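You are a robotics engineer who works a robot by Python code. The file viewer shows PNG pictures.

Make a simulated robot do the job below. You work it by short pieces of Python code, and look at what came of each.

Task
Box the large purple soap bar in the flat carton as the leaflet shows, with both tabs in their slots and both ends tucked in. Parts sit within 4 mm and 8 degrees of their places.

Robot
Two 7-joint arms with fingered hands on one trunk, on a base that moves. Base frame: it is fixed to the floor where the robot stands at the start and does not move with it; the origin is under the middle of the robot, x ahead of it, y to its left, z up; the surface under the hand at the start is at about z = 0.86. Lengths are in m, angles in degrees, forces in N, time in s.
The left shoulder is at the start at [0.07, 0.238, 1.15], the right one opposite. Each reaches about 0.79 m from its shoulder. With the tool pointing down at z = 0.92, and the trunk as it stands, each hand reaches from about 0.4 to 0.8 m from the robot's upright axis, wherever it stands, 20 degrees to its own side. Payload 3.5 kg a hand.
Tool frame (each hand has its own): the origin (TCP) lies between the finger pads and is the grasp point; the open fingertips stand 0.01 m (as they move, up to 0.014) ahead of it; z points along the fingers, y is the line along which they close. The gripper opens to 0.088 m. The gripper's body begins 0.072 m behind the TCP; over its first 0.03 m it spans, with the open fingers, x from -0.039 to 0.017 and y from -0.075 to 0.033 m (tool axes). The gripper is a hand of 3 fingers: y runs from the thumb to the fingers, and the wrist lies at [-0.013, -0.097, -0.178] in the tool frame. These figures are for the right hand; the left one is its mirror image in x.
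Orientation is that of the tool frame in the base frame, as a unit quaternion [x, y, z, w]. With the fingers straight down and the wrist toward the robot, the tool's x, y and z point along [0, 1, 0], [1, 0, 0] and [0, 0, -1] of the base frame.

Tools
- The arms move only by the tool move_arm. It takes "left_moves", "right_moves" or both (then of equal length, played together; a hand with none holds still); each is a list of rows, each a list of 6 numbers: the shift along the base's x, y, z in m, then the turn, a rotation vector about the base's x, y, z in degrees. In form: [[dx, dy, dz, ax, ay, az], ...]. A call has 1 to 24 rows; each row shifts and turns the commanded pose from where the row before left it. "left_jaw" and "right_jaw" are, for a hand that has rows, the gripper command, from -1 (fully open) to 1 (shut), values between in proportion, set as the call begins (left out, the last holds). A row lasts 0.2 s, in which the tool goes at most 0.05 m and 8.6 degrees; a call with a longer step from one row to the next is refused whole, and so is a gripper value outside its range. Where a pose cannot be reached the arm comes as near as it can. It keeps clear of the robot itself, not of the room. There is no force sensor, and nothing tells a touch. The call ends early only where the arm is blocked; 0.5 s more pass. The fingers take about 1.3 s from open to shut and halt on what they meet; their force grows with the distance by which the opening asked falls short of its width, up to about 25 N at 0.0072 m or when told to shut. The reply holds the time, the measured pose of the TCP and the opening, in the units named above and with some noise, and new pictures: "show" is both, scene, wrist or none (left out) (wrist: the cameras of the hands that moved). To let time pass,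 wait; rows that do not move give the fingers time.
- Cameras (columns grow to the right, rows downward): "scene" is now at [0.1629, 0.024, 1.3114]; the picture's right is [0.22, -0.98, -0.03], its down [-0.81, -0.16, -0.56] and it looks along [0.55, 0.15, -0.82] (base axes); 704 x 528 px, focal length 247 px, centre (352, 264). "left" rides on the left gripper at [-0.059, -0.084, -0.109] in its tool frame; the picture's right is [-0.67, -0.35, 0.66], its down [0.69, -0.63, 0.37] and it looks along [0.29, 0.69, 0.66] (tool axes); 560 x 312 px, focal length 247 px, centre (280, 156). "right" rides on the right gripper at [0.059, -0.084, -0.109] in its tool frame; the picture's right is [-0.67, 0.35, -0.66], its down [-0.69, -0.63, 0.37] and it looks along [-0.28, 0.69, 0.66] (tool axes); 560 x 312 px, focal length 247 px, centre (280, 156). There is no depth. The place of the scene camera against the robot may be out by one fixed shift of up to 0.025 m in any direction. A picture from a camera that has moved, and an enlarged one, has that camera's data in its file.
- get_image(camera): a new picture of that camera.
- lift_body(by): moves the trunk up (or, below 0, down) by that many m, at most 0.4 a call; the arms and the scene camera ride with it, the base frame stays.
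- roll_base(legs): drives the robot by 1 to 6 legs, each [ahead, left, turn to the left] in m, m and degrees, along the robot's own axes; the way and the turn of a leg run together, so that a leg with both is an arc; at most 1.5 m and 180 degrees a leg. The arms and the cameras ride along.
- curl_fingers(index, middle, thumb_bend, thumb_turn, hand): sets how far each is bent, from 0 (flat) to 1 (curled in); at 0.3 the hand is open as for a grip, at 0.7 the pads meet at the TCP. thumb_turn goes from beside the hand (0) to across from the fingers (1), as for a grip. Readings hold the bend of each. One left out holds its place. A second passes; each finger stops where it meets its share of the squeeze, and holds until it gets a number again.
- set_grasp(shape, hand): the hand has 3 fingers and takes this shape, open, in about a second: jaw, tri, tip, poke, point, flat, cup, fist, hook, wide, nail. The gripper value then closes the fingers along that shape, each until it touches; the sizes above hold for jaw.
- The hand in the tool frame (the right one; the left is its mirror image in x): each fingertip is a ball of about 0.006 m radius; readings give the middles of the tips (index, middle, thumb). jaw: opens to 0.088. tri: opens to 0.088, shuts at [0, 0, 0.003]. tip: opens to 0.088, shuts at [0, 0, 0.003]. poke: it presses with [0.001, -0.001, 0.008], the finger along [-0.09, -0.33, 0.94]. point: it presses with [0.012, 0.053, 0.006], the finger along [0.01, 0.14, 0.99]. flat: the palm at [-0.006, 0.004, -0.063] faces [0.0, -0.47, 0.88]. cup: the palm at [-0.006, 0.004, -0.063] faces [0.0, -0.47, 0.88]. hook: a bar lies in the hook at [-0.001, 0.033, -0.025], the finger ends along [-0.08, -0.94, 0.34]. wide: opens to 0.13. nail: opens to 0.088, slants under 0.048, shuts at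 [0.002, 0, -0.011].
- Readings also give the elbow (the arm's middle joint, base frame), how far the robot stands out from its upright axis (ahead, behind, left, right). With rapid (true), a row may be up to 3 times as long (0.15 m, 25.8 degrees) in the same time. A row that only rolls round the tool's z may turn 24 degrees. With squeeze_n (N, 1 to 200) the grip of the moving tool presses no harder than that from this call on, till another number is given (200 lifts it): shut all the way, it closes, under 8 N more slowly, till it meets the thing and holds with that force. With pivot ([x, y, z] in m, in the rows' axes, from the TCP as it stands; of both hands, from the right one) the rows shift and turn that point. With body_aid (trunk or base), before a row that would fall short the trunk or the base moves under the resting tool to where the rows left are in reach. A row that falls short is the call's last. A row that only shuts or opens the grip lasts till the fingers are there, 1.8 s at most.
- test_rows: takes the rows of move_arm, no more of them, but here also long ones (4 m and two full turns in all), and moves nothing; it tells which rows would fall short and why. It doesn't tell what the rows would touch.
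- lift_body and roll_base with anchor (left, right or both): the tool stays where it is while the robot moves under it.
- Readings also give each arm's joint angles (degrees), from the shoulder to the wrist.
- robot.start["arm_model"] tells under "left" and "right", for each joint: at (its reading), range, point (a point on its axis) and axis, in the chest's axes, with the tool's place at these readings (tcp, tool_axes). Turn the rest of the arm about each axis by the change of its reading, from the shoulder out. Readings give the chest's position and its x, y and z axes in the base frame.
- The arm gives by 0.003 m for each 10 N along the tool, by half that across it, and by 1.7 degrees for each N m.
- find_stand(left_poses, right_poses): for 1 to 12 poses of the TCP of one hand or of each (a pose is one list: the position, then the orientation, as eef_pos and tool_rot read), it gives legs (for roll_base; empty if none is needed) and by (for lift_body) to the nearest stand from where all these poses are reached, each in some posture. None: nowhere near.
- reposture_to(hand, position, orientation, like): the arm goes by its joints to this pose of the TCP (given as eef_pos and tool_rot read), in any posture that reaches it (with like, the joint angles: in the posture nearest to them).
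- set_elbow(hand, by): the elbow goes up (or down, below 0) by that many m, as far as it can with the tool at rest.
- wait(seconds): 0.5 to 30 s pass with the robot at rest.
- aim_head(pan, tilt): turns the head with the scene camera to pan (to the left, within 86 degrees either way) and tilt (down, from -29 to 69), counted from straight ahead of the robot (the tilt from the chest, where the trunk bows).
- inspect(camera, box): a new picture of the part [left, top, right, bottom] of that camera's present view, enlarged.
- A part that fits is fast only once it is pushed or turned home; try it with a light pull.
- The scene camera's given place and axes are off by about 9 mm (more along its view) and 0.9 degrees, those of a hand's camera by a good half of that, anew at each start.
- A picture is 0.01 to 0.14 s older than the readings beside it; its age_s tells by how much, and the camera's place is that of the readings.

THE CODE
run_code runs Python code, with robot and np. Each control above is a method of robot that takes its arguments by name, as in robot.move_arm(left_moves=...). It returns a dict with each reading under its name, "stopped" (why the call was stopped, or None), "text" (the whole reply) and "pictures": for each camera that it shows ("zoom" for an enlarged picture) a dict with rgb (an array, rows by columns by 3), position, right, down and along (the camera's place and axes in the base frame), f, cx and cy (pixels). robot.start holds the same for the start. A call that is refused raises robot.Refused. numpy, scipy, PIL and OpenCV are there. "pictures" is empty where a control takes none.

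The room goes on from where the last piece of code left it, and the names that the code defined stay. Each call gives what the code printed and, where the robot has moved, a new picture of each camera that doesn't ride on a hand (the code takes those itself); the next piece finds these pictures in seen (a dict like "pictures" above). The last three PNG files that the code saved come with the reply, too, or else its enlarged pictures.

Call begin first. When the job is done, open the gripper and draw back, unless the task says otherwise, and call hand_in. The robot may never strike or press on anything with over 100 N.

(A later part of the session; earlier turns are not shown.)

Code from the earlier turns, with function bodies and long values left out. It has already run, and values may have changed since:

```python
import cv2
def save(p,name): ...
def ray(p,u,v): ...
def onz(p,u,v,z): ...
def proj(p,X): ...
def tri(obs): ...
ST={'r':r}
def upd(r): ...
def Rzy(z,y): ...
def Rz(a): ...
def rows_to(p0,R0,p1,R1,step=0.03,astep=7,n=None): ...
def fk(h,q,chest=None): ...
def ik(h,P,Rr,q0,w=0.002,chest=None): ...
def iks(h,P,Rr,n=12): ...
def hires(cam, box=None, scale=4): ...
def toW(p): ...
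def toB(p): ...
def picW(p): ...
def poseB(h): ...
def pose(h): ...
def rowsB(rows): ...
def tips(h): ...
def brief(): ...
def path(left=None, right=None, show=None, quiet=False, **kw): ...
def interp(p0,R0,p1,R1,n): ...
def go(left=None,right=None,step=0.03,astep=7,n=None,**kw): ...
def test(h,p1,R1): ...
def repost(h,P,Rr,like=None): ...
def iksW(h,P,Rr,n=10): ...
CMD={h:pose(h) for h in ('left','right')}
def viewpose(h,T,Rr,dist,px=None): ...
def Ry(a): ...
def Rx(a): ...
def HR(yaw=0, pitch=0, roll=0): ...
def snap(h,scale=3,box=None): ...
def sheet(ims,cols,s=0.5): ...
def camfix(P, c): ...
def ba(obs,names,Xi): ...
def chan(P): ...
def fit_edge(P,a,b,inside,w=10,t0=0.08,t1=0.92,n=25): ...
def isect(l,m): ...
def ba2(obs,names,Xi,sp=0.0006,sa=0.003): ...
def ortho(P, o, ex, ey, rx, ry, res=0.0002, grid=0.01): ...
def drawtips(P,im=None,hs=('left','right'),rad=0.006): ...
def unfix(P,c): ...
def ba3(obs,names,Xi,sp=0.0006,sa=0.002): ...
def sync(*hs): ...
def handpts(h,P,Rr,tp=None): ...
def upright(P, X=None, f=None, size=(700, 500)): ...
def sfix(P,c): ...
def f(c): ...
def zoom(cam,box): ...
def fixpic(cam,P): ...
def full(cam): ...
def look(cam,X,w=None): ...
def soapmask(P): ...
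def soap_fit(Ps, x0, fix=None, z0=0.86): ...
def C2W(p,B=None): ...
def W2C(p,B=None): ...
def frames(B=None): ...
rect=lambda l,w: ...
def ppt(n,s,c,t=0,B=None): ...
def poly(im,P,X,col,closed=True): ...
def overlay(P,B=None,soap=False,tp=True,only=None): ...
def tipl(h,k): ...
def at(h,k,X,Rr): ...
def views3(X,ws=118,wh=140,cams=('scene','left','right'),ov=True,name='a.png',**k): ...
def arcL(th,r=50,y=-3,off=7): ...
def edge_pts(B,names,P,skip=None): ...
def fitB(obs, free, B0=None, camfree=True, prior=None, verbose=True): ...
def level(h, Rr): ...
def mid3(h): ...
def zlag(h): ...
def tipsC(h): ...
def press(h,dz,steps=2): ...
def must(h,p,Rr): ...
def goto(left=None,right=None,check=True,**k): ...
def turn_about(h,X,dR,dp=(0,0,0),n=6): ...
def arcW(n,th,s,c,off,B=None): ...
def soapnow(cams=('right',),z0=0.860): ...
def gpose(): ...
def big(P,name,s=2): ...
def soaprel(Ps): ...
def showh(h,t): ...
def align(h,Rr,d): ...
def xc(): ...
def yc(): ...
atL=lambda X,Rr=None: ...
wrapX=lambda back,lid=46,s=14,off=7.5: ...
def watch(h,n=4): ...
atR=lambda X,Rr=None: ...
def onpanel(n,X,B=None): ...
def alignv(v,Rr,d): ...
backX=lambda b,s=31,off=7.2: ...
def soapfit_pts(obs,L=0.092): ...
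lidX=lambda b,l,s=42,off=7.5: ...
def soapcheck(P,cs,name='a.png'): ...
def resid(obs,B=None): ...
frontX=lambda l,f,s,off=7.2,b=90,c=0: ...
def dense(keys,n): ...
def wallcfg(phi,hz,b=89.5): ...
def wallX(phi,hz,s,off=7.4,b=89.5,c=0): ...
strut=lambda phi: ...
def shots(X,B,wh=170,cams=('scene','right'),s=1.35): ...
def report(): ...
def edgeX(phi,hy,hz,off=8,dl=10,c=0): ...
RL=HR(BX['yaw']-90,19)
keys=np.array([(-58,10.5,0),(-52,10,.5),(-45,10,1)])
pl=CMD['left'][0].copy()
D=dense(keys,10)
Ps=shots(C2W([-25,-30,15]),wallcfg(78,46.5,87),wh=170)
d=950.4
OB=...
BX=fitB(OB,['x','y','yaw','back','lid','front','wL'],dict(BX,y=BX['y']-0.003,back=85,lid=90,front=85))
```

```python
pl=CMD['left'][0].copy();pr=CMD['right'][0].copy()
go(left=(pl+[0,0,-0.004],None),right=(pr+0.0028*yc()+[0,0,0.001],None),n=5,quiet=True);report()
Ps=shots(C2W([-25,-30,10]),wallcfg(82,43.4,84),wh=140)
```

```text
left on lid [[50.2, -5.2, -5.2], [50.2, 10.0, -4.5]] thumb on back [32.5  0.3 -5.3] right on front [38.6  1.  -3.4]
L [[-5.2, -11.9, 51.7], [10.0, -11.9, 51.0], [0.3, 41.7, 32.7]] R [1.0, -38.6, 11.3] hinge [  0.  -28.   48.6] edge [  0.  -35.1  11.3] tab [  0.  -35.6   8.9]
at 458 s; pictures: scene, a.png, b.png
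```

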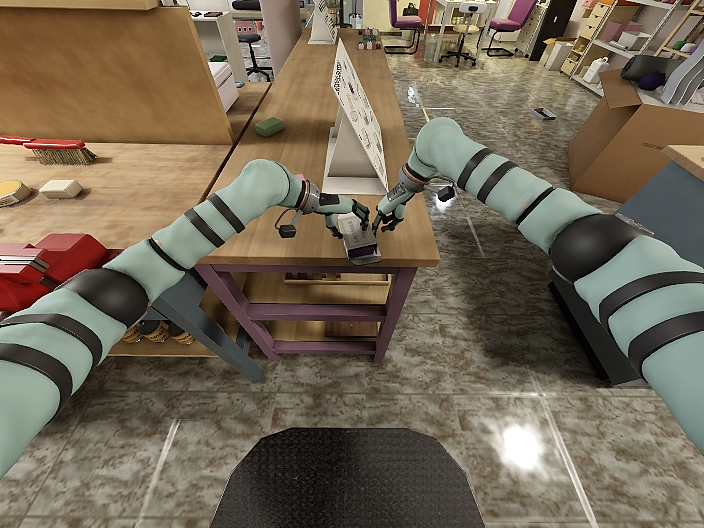

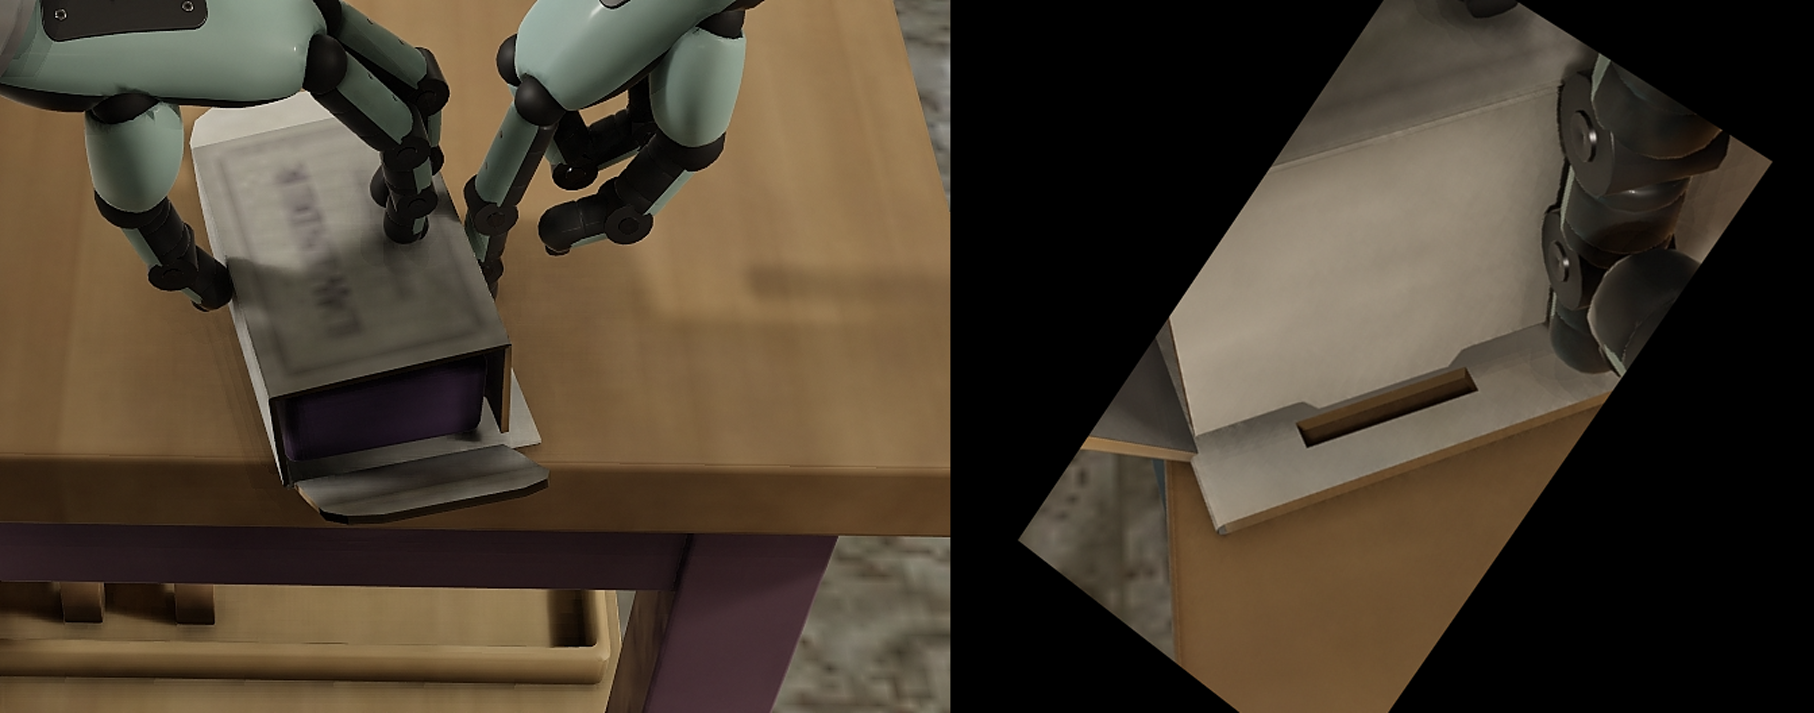

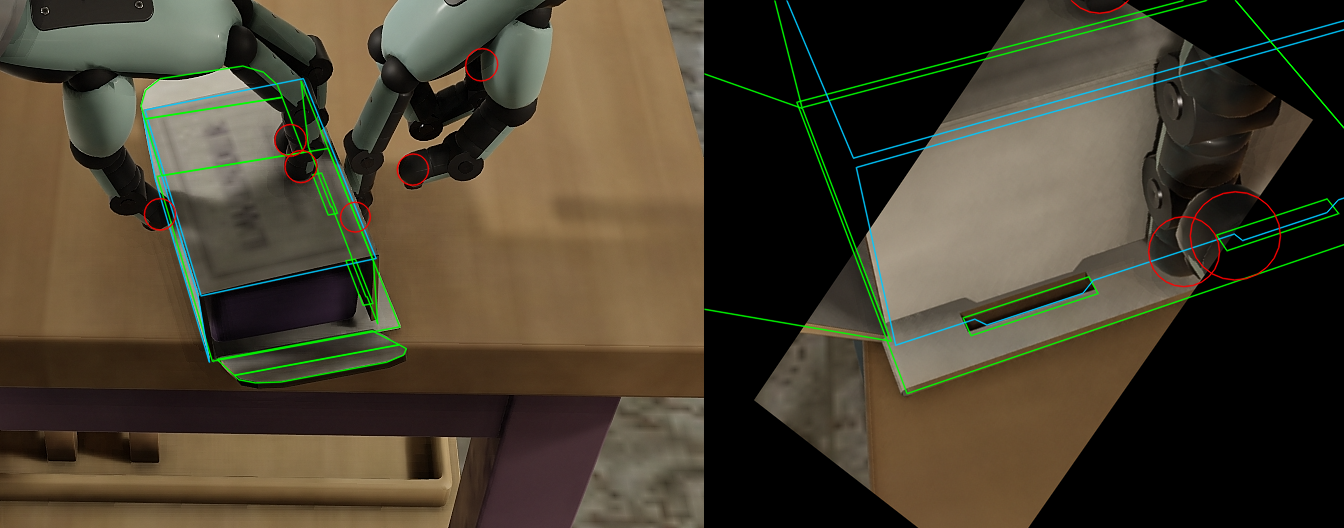

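```python
OB=[(Ps['scene'],1.35,[('base',-42,-50.7,1,541,440),('lid',0,50,-1,191,148),('lid',0,-50,-1,269,399),('lid',65.7,-50,-1,508,343),('front',38,-50,-1,509,431),('tL',24,19,1,379,514),('tL',24,-19,1,521,489),('wL',0,-31,1,504,444)]),
(Ps['right'],1.35,[('base',-42,-50.7,1,1220-d,525),('base',-35.2,-37,1,1307-d,446),('base',-31.2,-37,1,1297-d,424),('base',-35.2,-13,1,1478-d,389),('base',-31.2,-13,1,1466-d,367),('front',38,-50,-1,1197-d,435),('front',40.4,-34,-1,1322-d,408),('front',40.4,-16,-1,1453-d,366)])]
BX=fitB(OB,['x','y','yaw','back','lid','front','wL']);report()
```

```text
{'x': -0.0103, 'y': -0.0374, 'yaw': 14.4, 'back': 83.5, 'lid': 91.1, 'front': 90.0, 'wR': 0.0, 'tR': 0.0, 'wL': 42.0, 'tL': -0.7} cam [-0.1  0.3 -0.2  0.1 -0.3 -0.3] rms 0.74 max 1.7
left on lid [[50.8, -5.1, -7.1], [50.8, 10.1, -6.5]] thumb on back [32.4  0.5 -4.5] right on front [35.6  1.1 -7.8]
L [[-5.1, -12.4, 51.7], [10.1, -12.5, 51.0], [0.5, 41.2, 32.7]] R [1.1, -39.1, 11.3] hinge [  0. -28.  46.] edge [ -0.  -31.6   8.2] tab [ -0.  -31.9   5.8]
at 458 s; pictures: none, as the robot has not moved
```

```python
pl=CMD['left'][0].copy()
go(left=(pl+[0,0,-0.0055],None),n=6,quiet=True);report();print(zlag('left'))
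Ps=shots(C2W([-25,-30,10]),wallcfg(82.5,40.2,84),wh=140)
```

```text
left on lid [[49.8, -3.9, -3.6], [49.8, 9.6, -3.3]] thumb on back [29.3  2.  -5.9] right on front [35.8  1.2 -9.5]
L [[-3.9, -11.9, 48.1], [9.6, -11.9, 47.7], [2.0, 42.2, 29.4]] R [1.2, -40.8, 11.3] hinge [  0. -28.  46.] edge [ -0.  -31.6   8.2] tab [ -0.  -31.9   5.8]
[1.7 1.7 4.2]
at 460 s; pictures: scene, a.png, b.png
```

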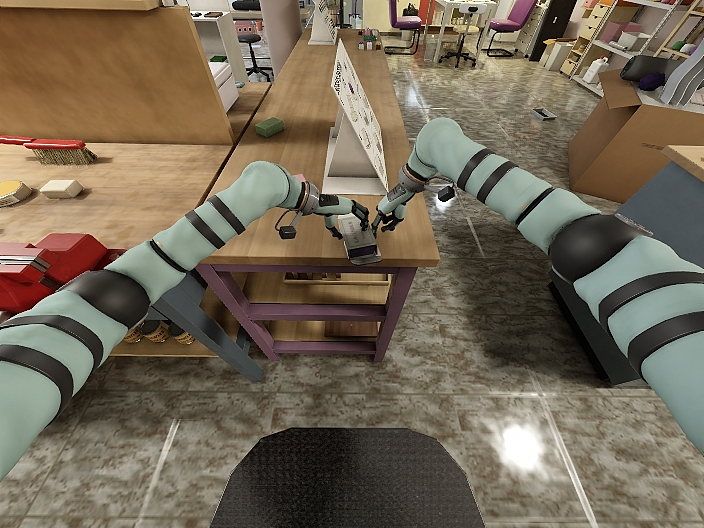

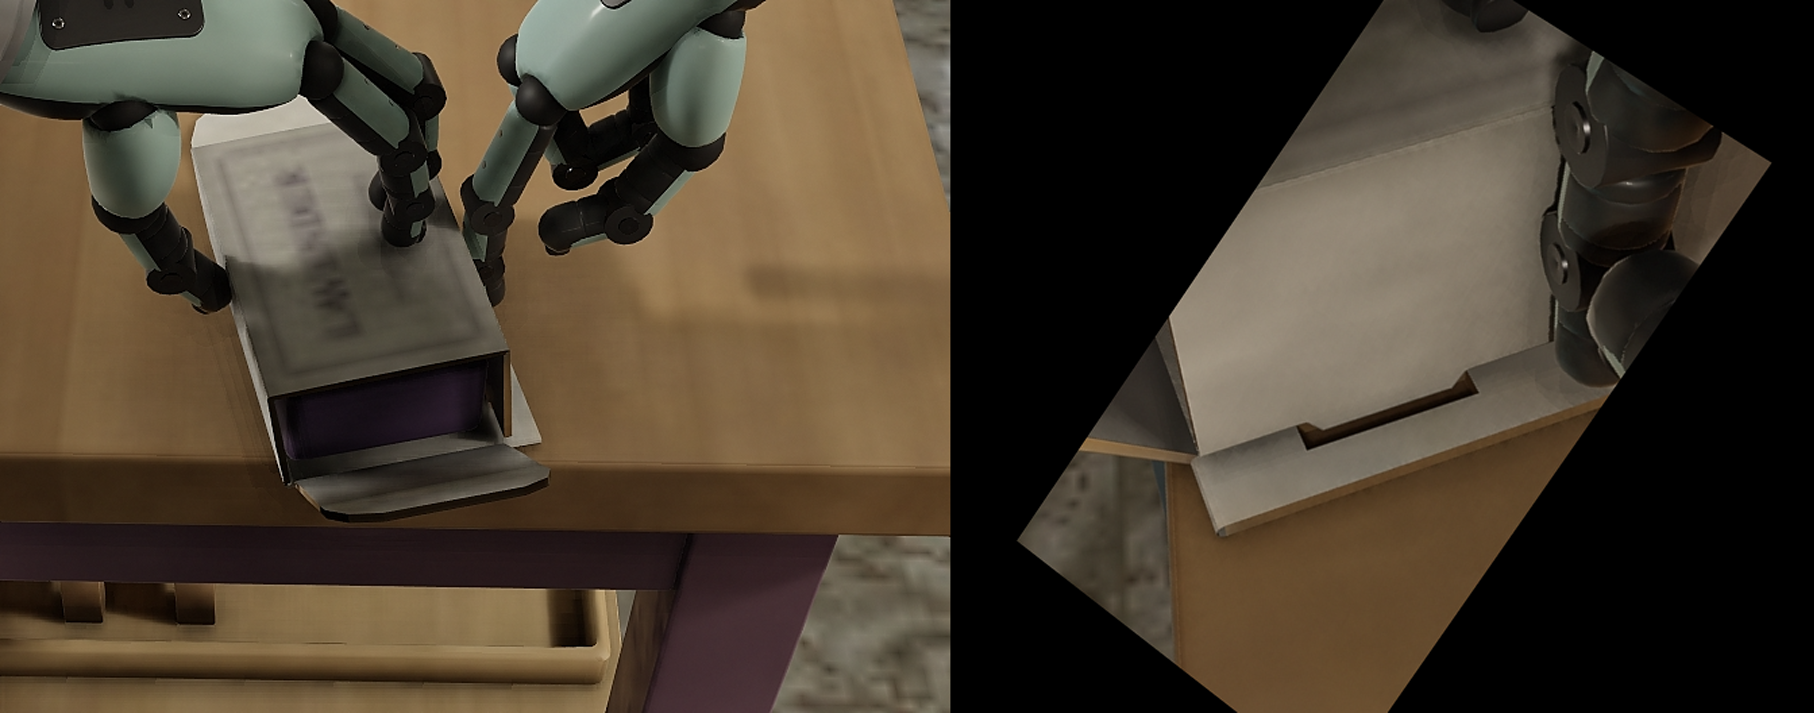

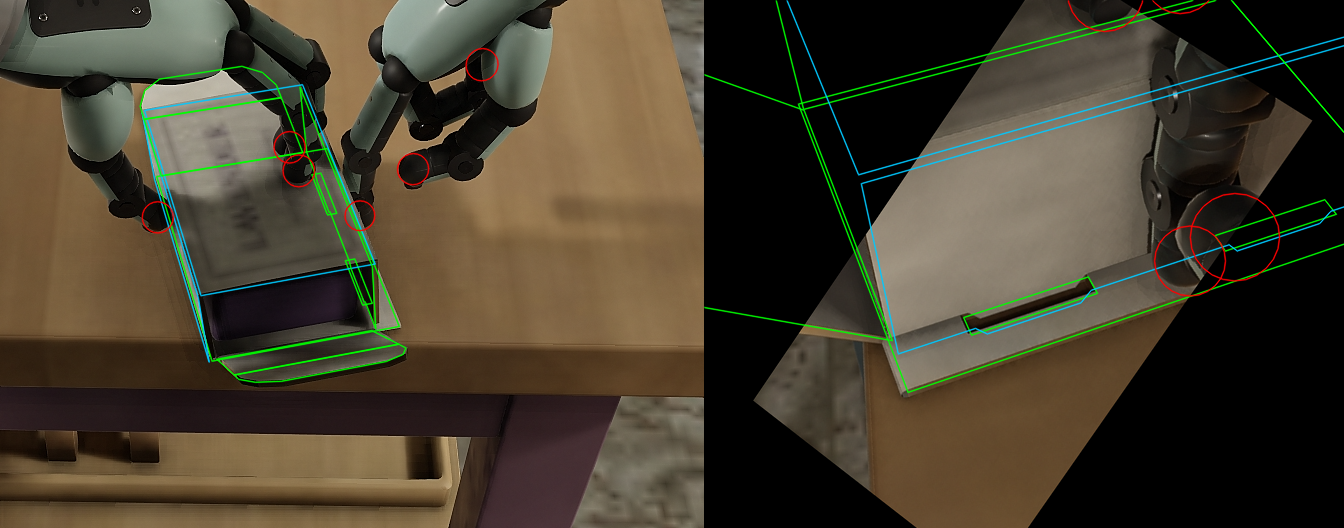

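```python
OB=[(Ps['scene'],1.35,[('base',-42,-50.7,1,541,440),('lid',0,50,-1,191,148),('lid',0,-50,-1,268,398),('lid',65.7,-50,-1,507,350),('front',38,-50,-1,510,436),('tL',24,19,1,379,514),('tL',24,-19,1,521,489),('wL',0,-31,1,504,444)]),
(Ps['right'],1.35,[('base',-42,-50.7,1,1220-d,527),('base',-35.2,-37,1,1307-d,449),('base',-35.2,-13,1,1478-d,392),('front',38,-50,-1,1203-d,455),('front',40.4,-34,-1,1326-d,428),('front',40.4,-16,-1,1455-d,387)])]
BX=fitB(OB,['x','y','yaw','back','lid','front','wL']);report()
go(left=(CMD['left'][0]+[0,0,0.0015],None),n=1,quiet=True);print(zlag('left'))
go(right=(CMD['right'][0]-0.0025*yc(),None),n=3,quiet=True);report();print(zlag('left'))
Ps=shots(C2W([-25,-30,10]),BX,wh=140)
```

```text
{'x': -0.0104, 'y': -0.0374, 'yaw': 14.3, 'back': 83.0, 'lid': 94.1, 'front': 86.0, 'wR': 0.0, 'tR': 0.0, 'wL': 41.8, 'tL': -0.7} cam [-0.1  0.2 -0.2  0.1 -0.2 -0.3] rms 0.76 max 1.9
left on lid [[50.1, -3.7, -5.8], [50.1, 9.8, -5.4]] thumb on back [29.3  2.  -5.6] right on front [33.1  1.5 -9.1]
L [[-3.7, -11.9, 48.1], [9.8, -12.0, 47.7], [2.0, 42.1, 29.4]] R [1.5, -40.9, 11.3] hinge [  0.  -27.9  43.1] edge [  0.  -32.5   5.4] tab [  0.  -32.7   3. ]
[1.7 1.5 2.9]
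left on lid [[49.9, -3.4, -6.1], [49.9, 10.1, -5.8]] thumb on back [29.3  1.9 -5.7] right on front [32.9  3.3 -7.5]
L [[-3.4, -11.7, 48.4], [10.1, -11.8, 48.0], [1.9, 42.2, 29.4]] R [3.3, -39.3, 11.3] hinge [  0.  -27.9  43.1] edge [  0.  -32.5   5.4] tab [  0.  -32.7   3. ]
[2.  2.1 3. ]
at 462 s; pictures: scene, a.png, b.png
```

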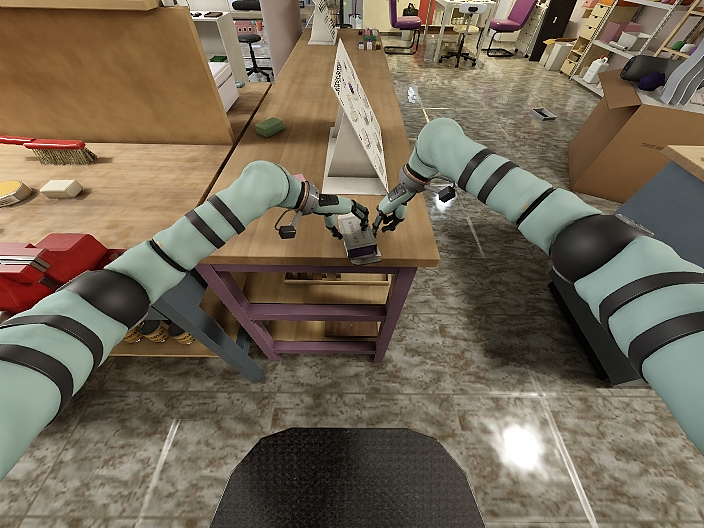

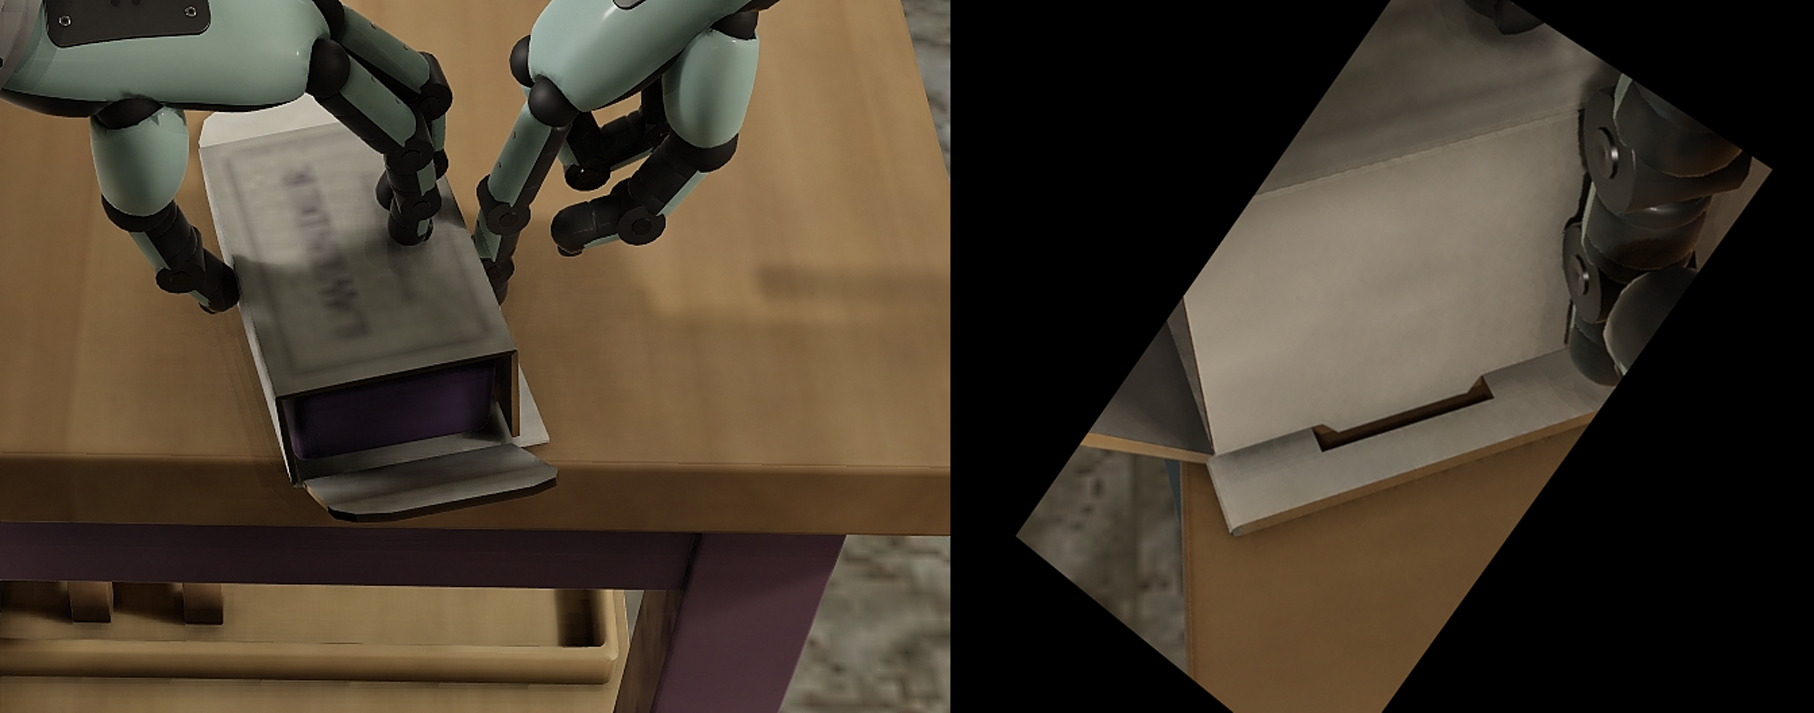

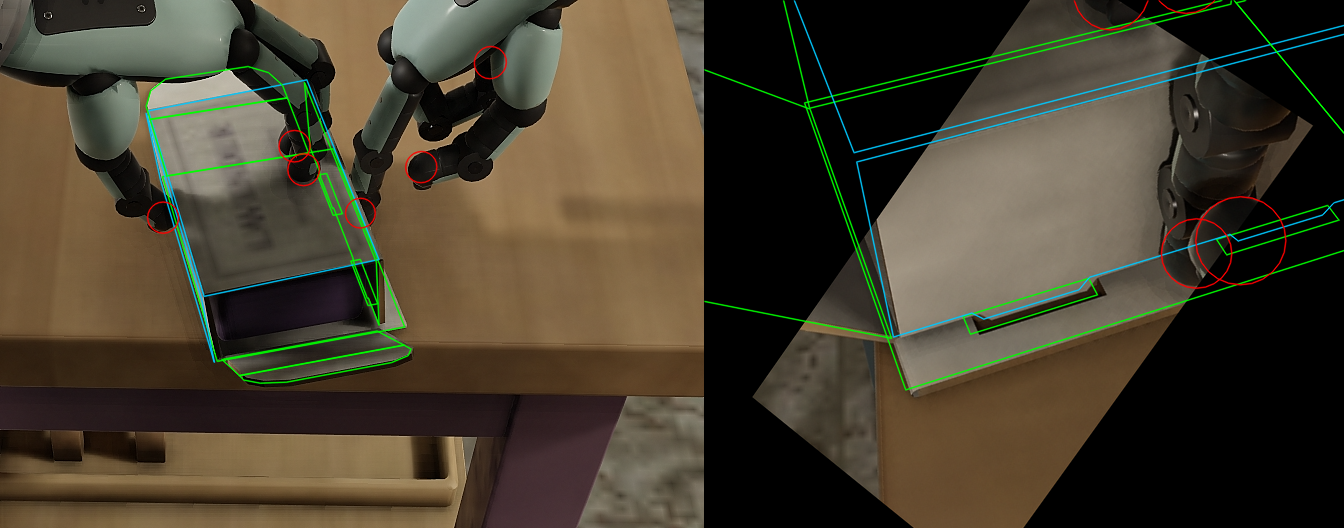

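```python
S2=look('scene',C2W([-40,0,20]));c=proj(S2,C2W([-45,0,20])).astype(int)
def crop(im,c,w=130,h=90,s=5): return cv2.resize(np.asarray(im)[c[1]-h:c[1]+h,c[0]-w:c[0]+w],None,fx=s,fy=s,interpolation=cv2.INTER_CUBIC)
def gam(im,g=0.6): return (255*(np.asarray(im)/255.)**g).astype(np.uint8)
def upP(P,c,w=130,h=90,s=5):
    Q=dict(P);Q['rgb']=gam(crop(P['rgb'],c,w,h,s));Q['f']=P['f']*s;Q['cx']=(P['cx']-(c[0]-w)+.5)*s-.5;Q['cy']=(P['cy']-(c[1]-h)+.5)*s-.5;return Q
Q=upP(S2,c);save(Q,'a.png');Q2=dict(Q,rgb=soapcheck(Q,[(1,2)])[0]);save(overlay(Q2),'b.png')
```

```text
at 462 s; pictures: a.png, b.png
```

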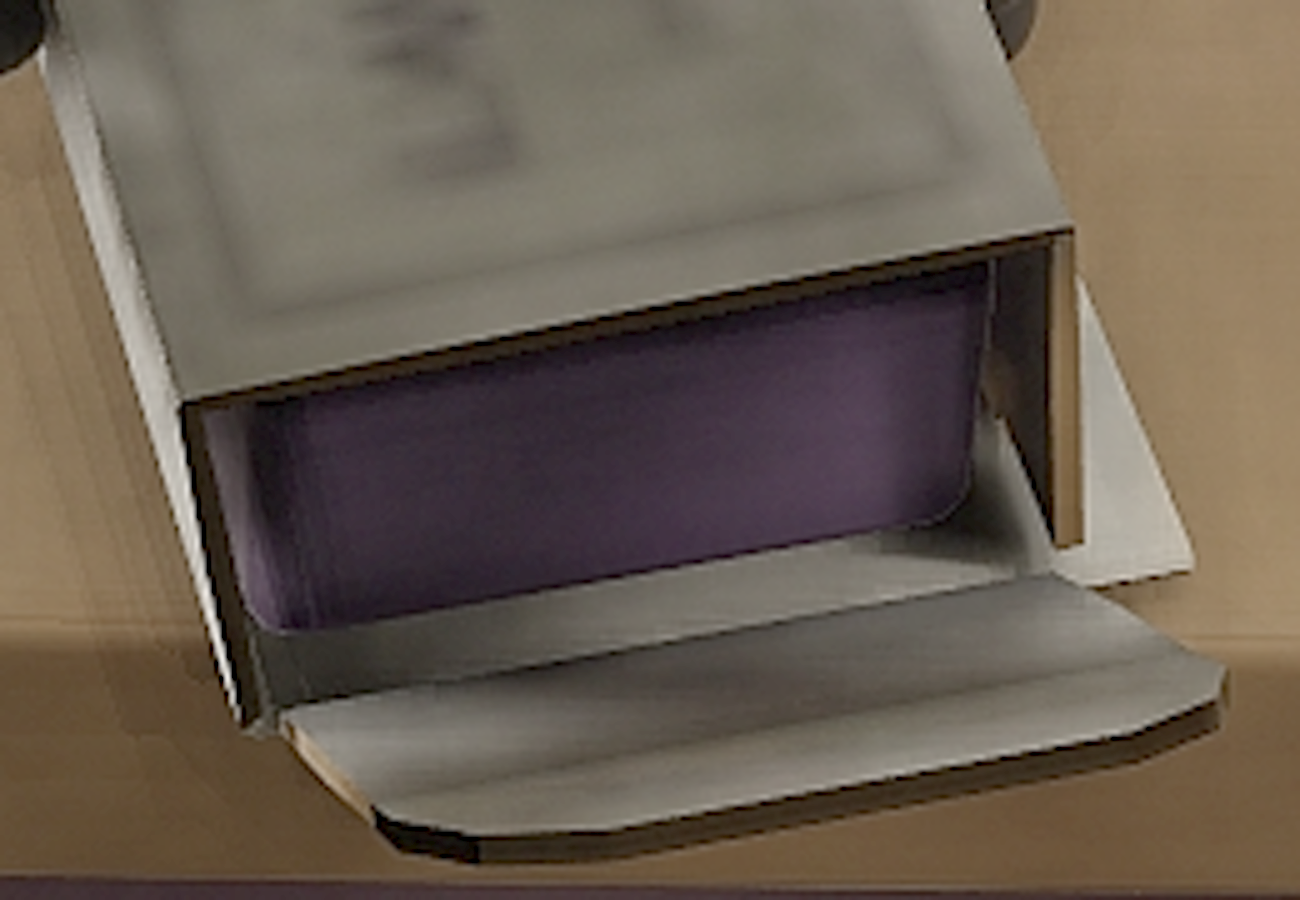

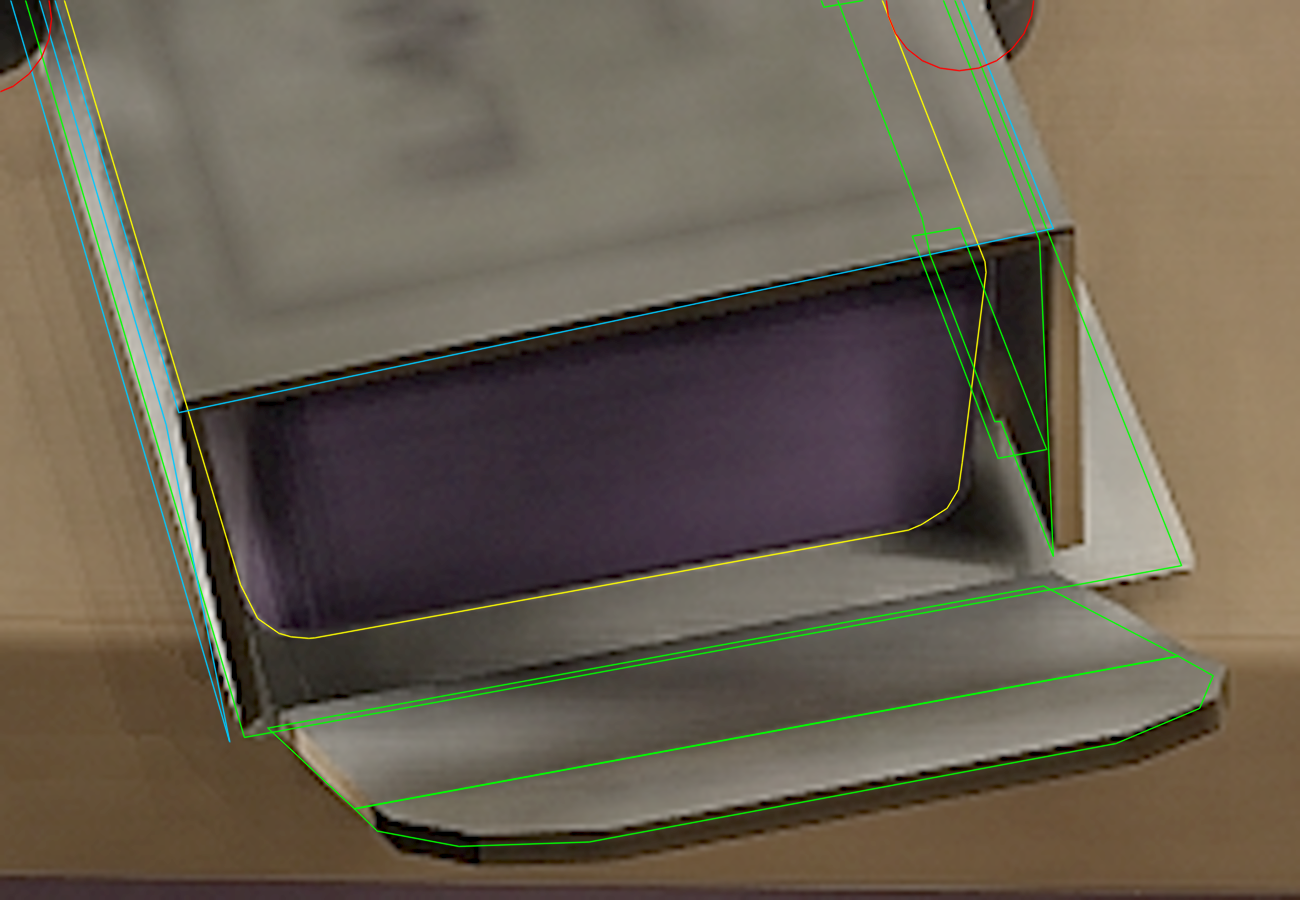

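```python
go(right=(CMD['right'][0]-0.003*yc(),None),n=3,quiet=True);report();print(zlag('left'),ST['r']['right_fingertips'][0])
Ps=shots(C2W([-25,-30,10]),BX,wh=140)
```

```text
left on lid [[49.8, -2.7, -5.7], [49.9, 10.8, -5.3]] thumb on back [28.6  2.3 -5.1] right on front [ 32.8   2.5 -10.8]
L [[-2.7, -11.7, 48.0], [10.8, -11.8, 47.6], [2.3, 41.5, 28.8]] R [2.5, -42.6, 11.8] hinge [  0.  -27.9  43.1] edge [  0.  -32.5   5.4] tab [  0.  -32.7   3. ]
[2.7 2.3 2.7] [0.0122, 0.053, 0.0001]
at 463 s; pictures: scene, a.png, b.png
```

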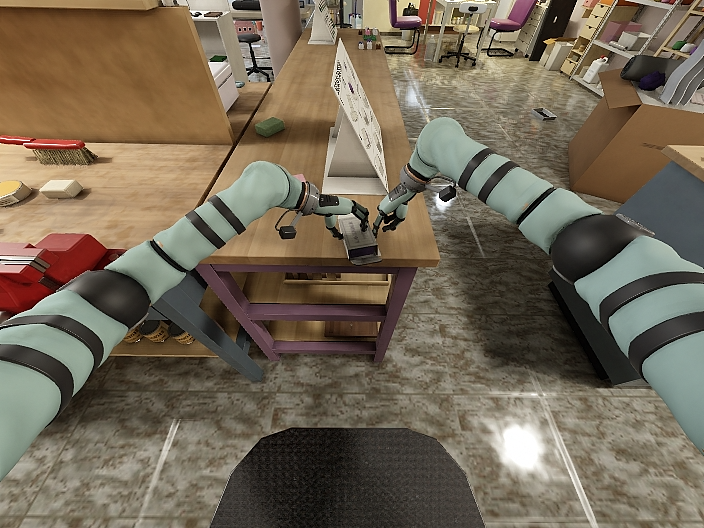

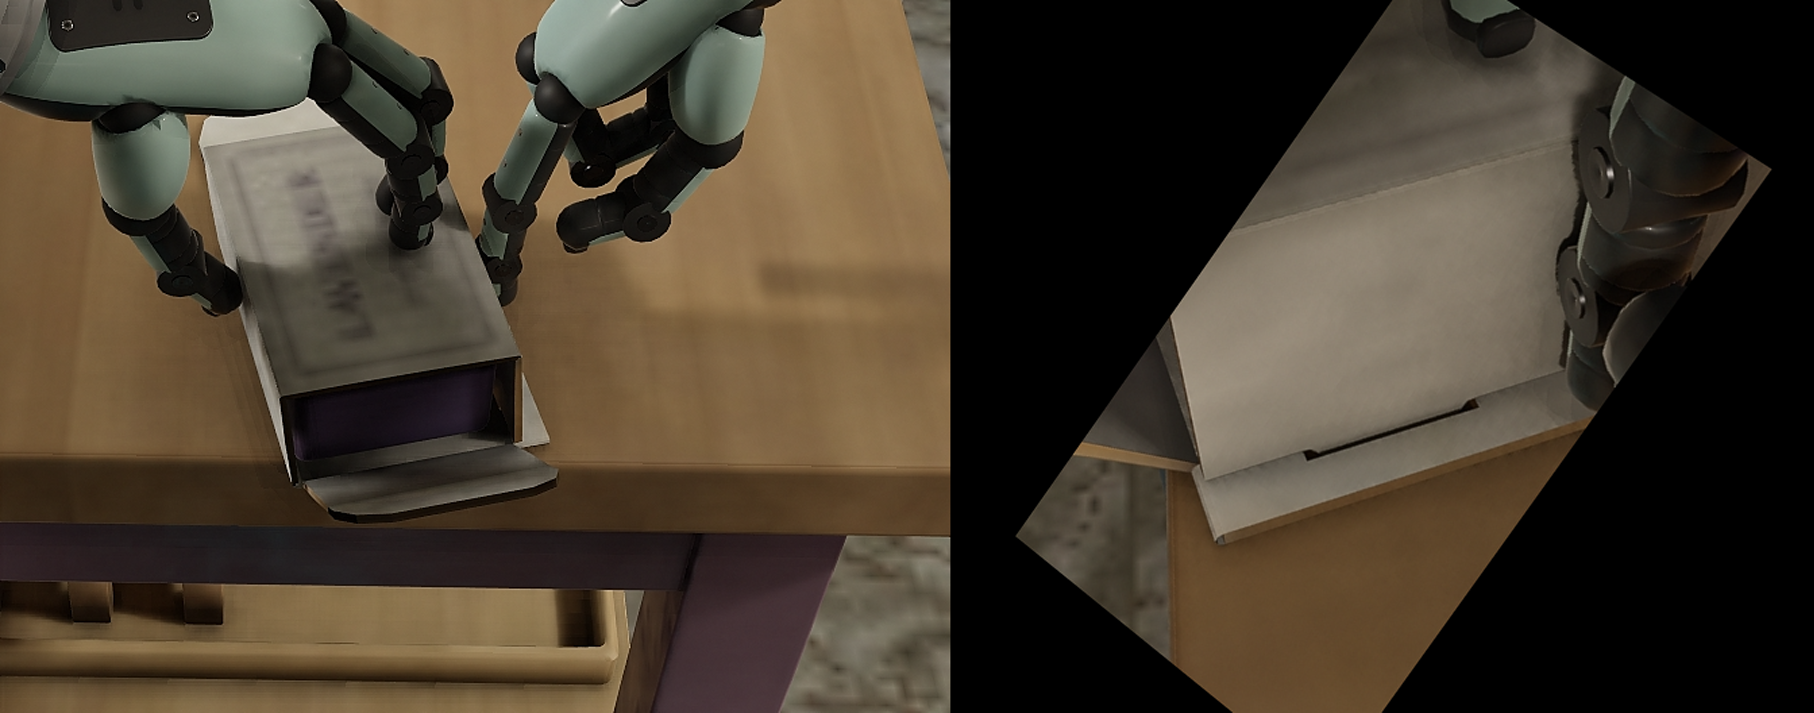

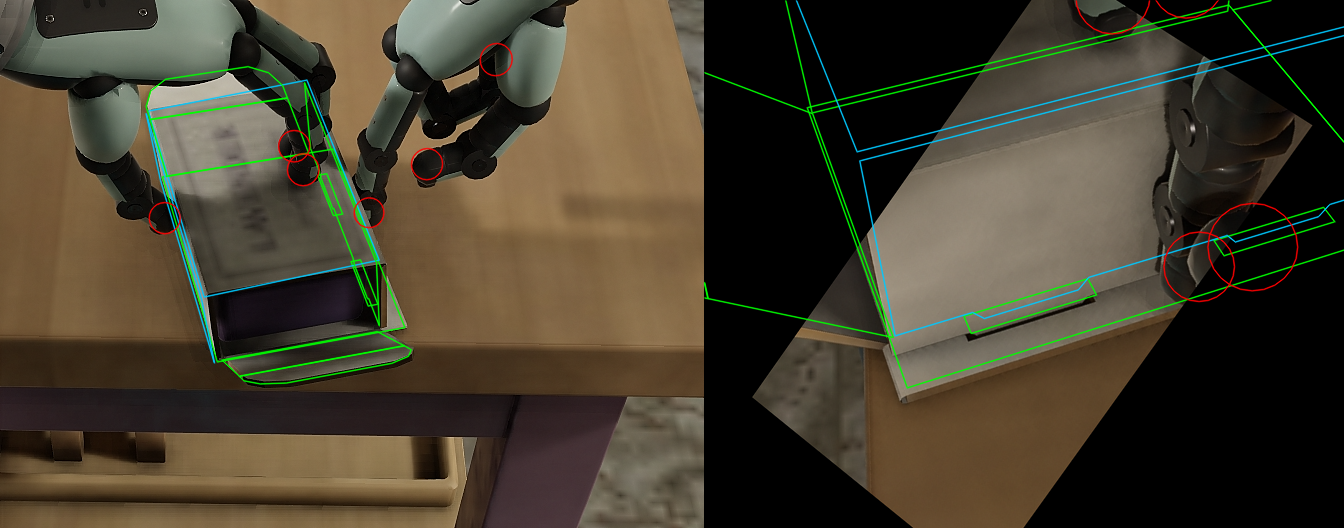

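```python
go(left=(CMD['left'][0]+[0,0,-0.002],None),n=2,quiet=True);print(zlag('left'))
go(right=(CMD['right'][0]-0.02*yc()+[0,0,0.004],None),step=0.004,quiet=True)
go(left=(CMD['left'][0]-0.0035*yc(),None),n=4,quiet=True);print(zlag('left'),tipsC('left'))
RR=HR(BX['yaw']+80,5);goto(right=atR(C2W([25,-85,25])),step=0.01,tol=0.002)
Ps=shots(C2W([0,-30,10]),wallcfg(88,40,88),wh=220)
```

```text
[1.4 1.5 3.8]
[2.8 1.5 3.5] [[-2.7, -16.0, 47.0], [12.1, -16.1, 45.9], [2.0, 36.5, 27.5]]
right err mm [-0.1 -0.8  1.6]
at 469 s; pictures: scene, a.png, b.png
```

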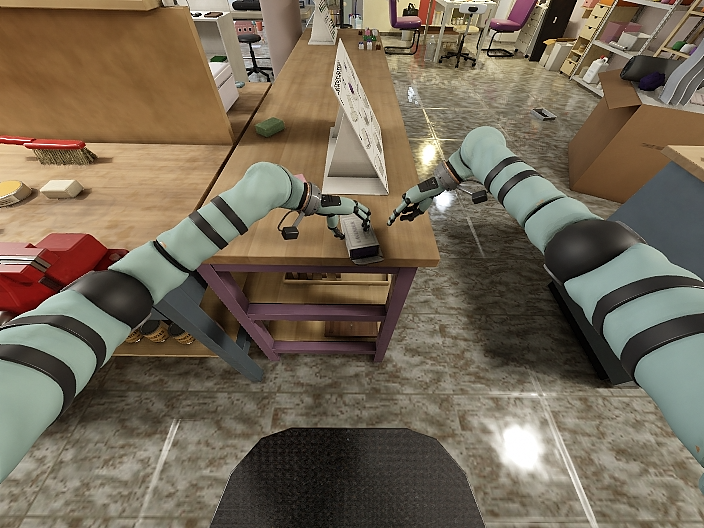

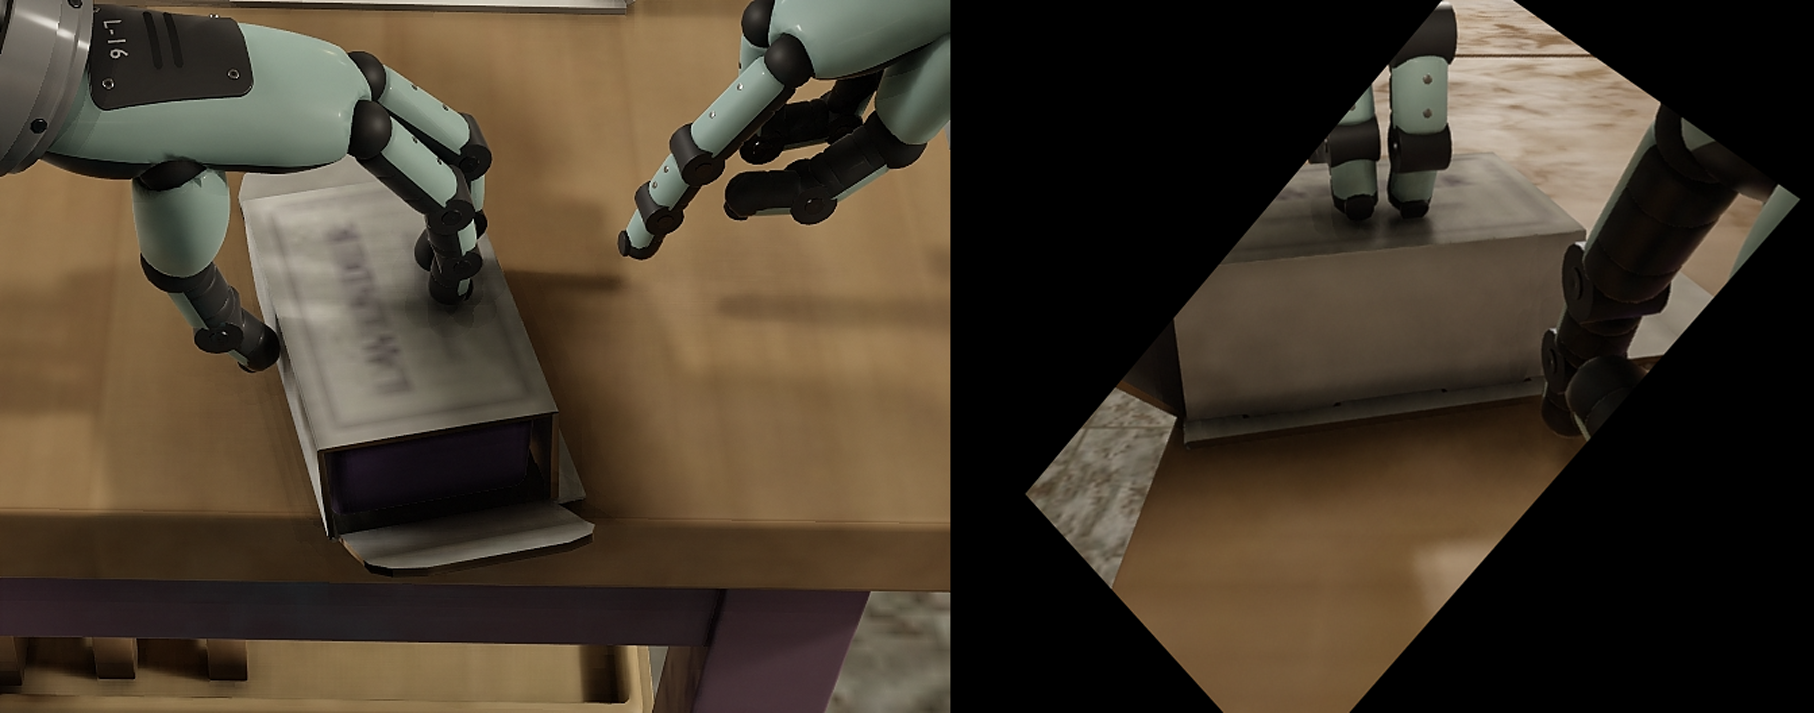

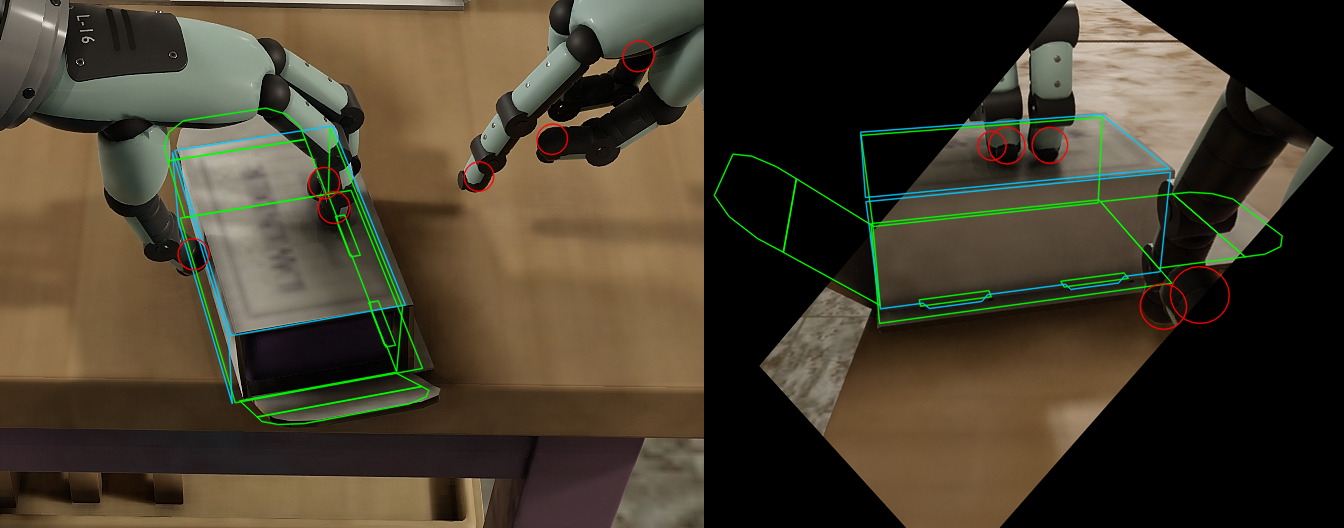

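```python
import inspect as _i
print(BX)
brief()
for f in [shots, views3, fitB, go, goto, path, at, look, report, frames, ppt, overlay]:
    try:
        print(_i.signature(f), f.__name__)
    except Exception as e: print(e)
print(tipsC('left'), tipsC('right'))
shots(C2W([0,0,20]),BX)
```

```text
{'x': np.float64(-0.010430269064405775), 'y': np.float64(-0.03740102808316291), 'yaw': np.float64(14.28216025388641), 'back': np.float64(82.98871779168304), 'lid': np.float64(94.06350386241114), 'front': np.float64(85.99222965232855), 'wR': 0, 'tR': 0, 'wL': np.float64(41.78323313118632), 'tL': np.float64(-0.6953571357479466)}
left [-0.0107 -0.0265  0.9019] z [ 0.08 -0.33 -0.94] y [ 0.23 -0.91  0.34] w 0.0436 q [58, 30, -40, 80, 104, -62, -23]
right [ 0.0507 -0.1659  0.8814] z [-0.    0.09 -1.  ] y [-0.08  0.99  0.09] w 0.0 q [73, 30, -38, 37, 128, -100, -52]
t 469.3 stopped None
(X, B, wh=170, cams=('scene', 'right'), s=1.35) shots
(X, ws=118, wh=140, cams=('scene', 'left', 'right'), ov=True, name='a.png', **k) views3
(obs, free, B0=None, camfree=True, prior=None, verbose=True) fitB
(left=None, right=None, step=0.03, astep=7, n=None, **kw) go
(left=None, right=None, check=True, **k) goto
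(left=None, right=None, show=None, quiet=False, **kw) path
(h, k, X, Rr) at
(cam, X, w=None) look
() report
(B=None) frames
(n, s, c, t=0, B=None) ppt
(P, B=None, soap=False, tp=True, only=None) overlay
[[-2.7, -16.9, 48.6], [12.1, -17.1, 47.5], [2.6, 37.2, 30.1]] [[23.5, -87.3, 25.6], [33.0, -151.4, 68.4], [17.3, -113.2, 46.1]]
at 469 s; pictures: a.png, b.png
```

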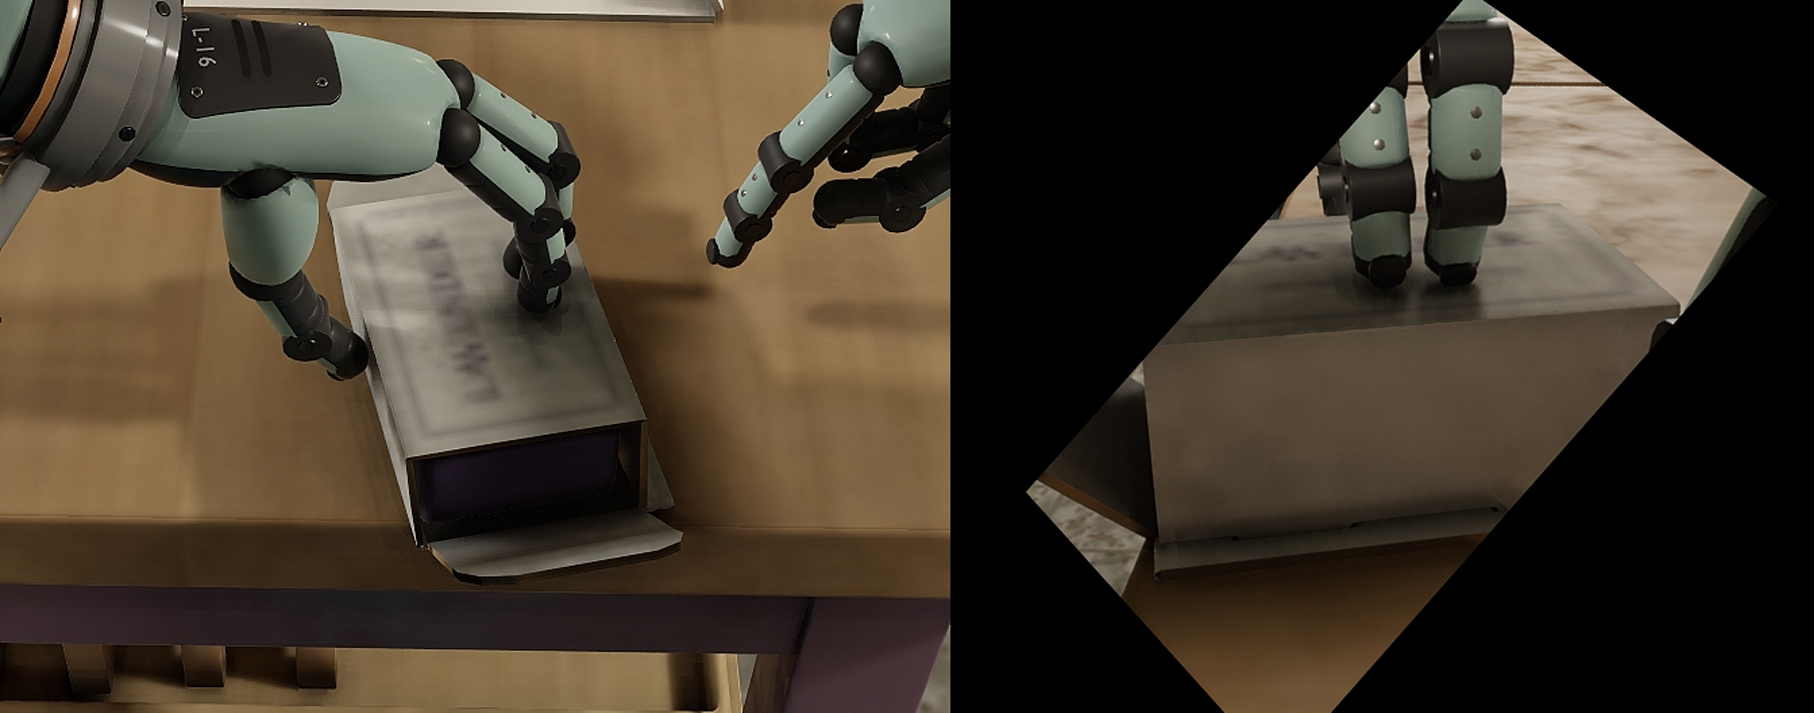

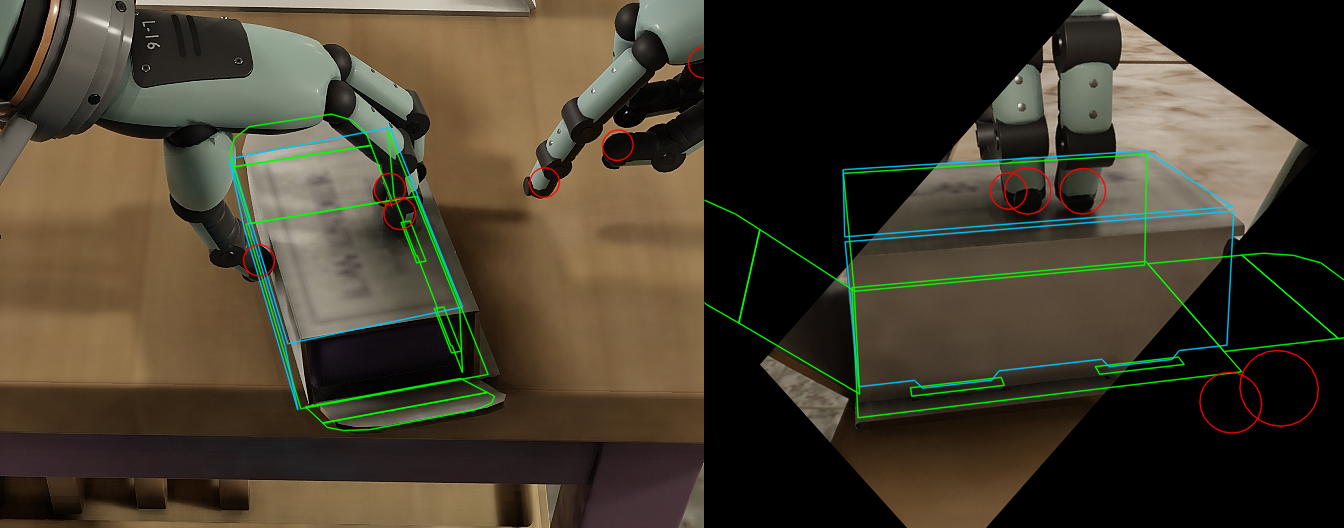

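```python
import os
Pf=hires('scene',scale=2); save(Pf['rgb'],'a.png')
```

```text
at 469 s; pictures: a.png
```

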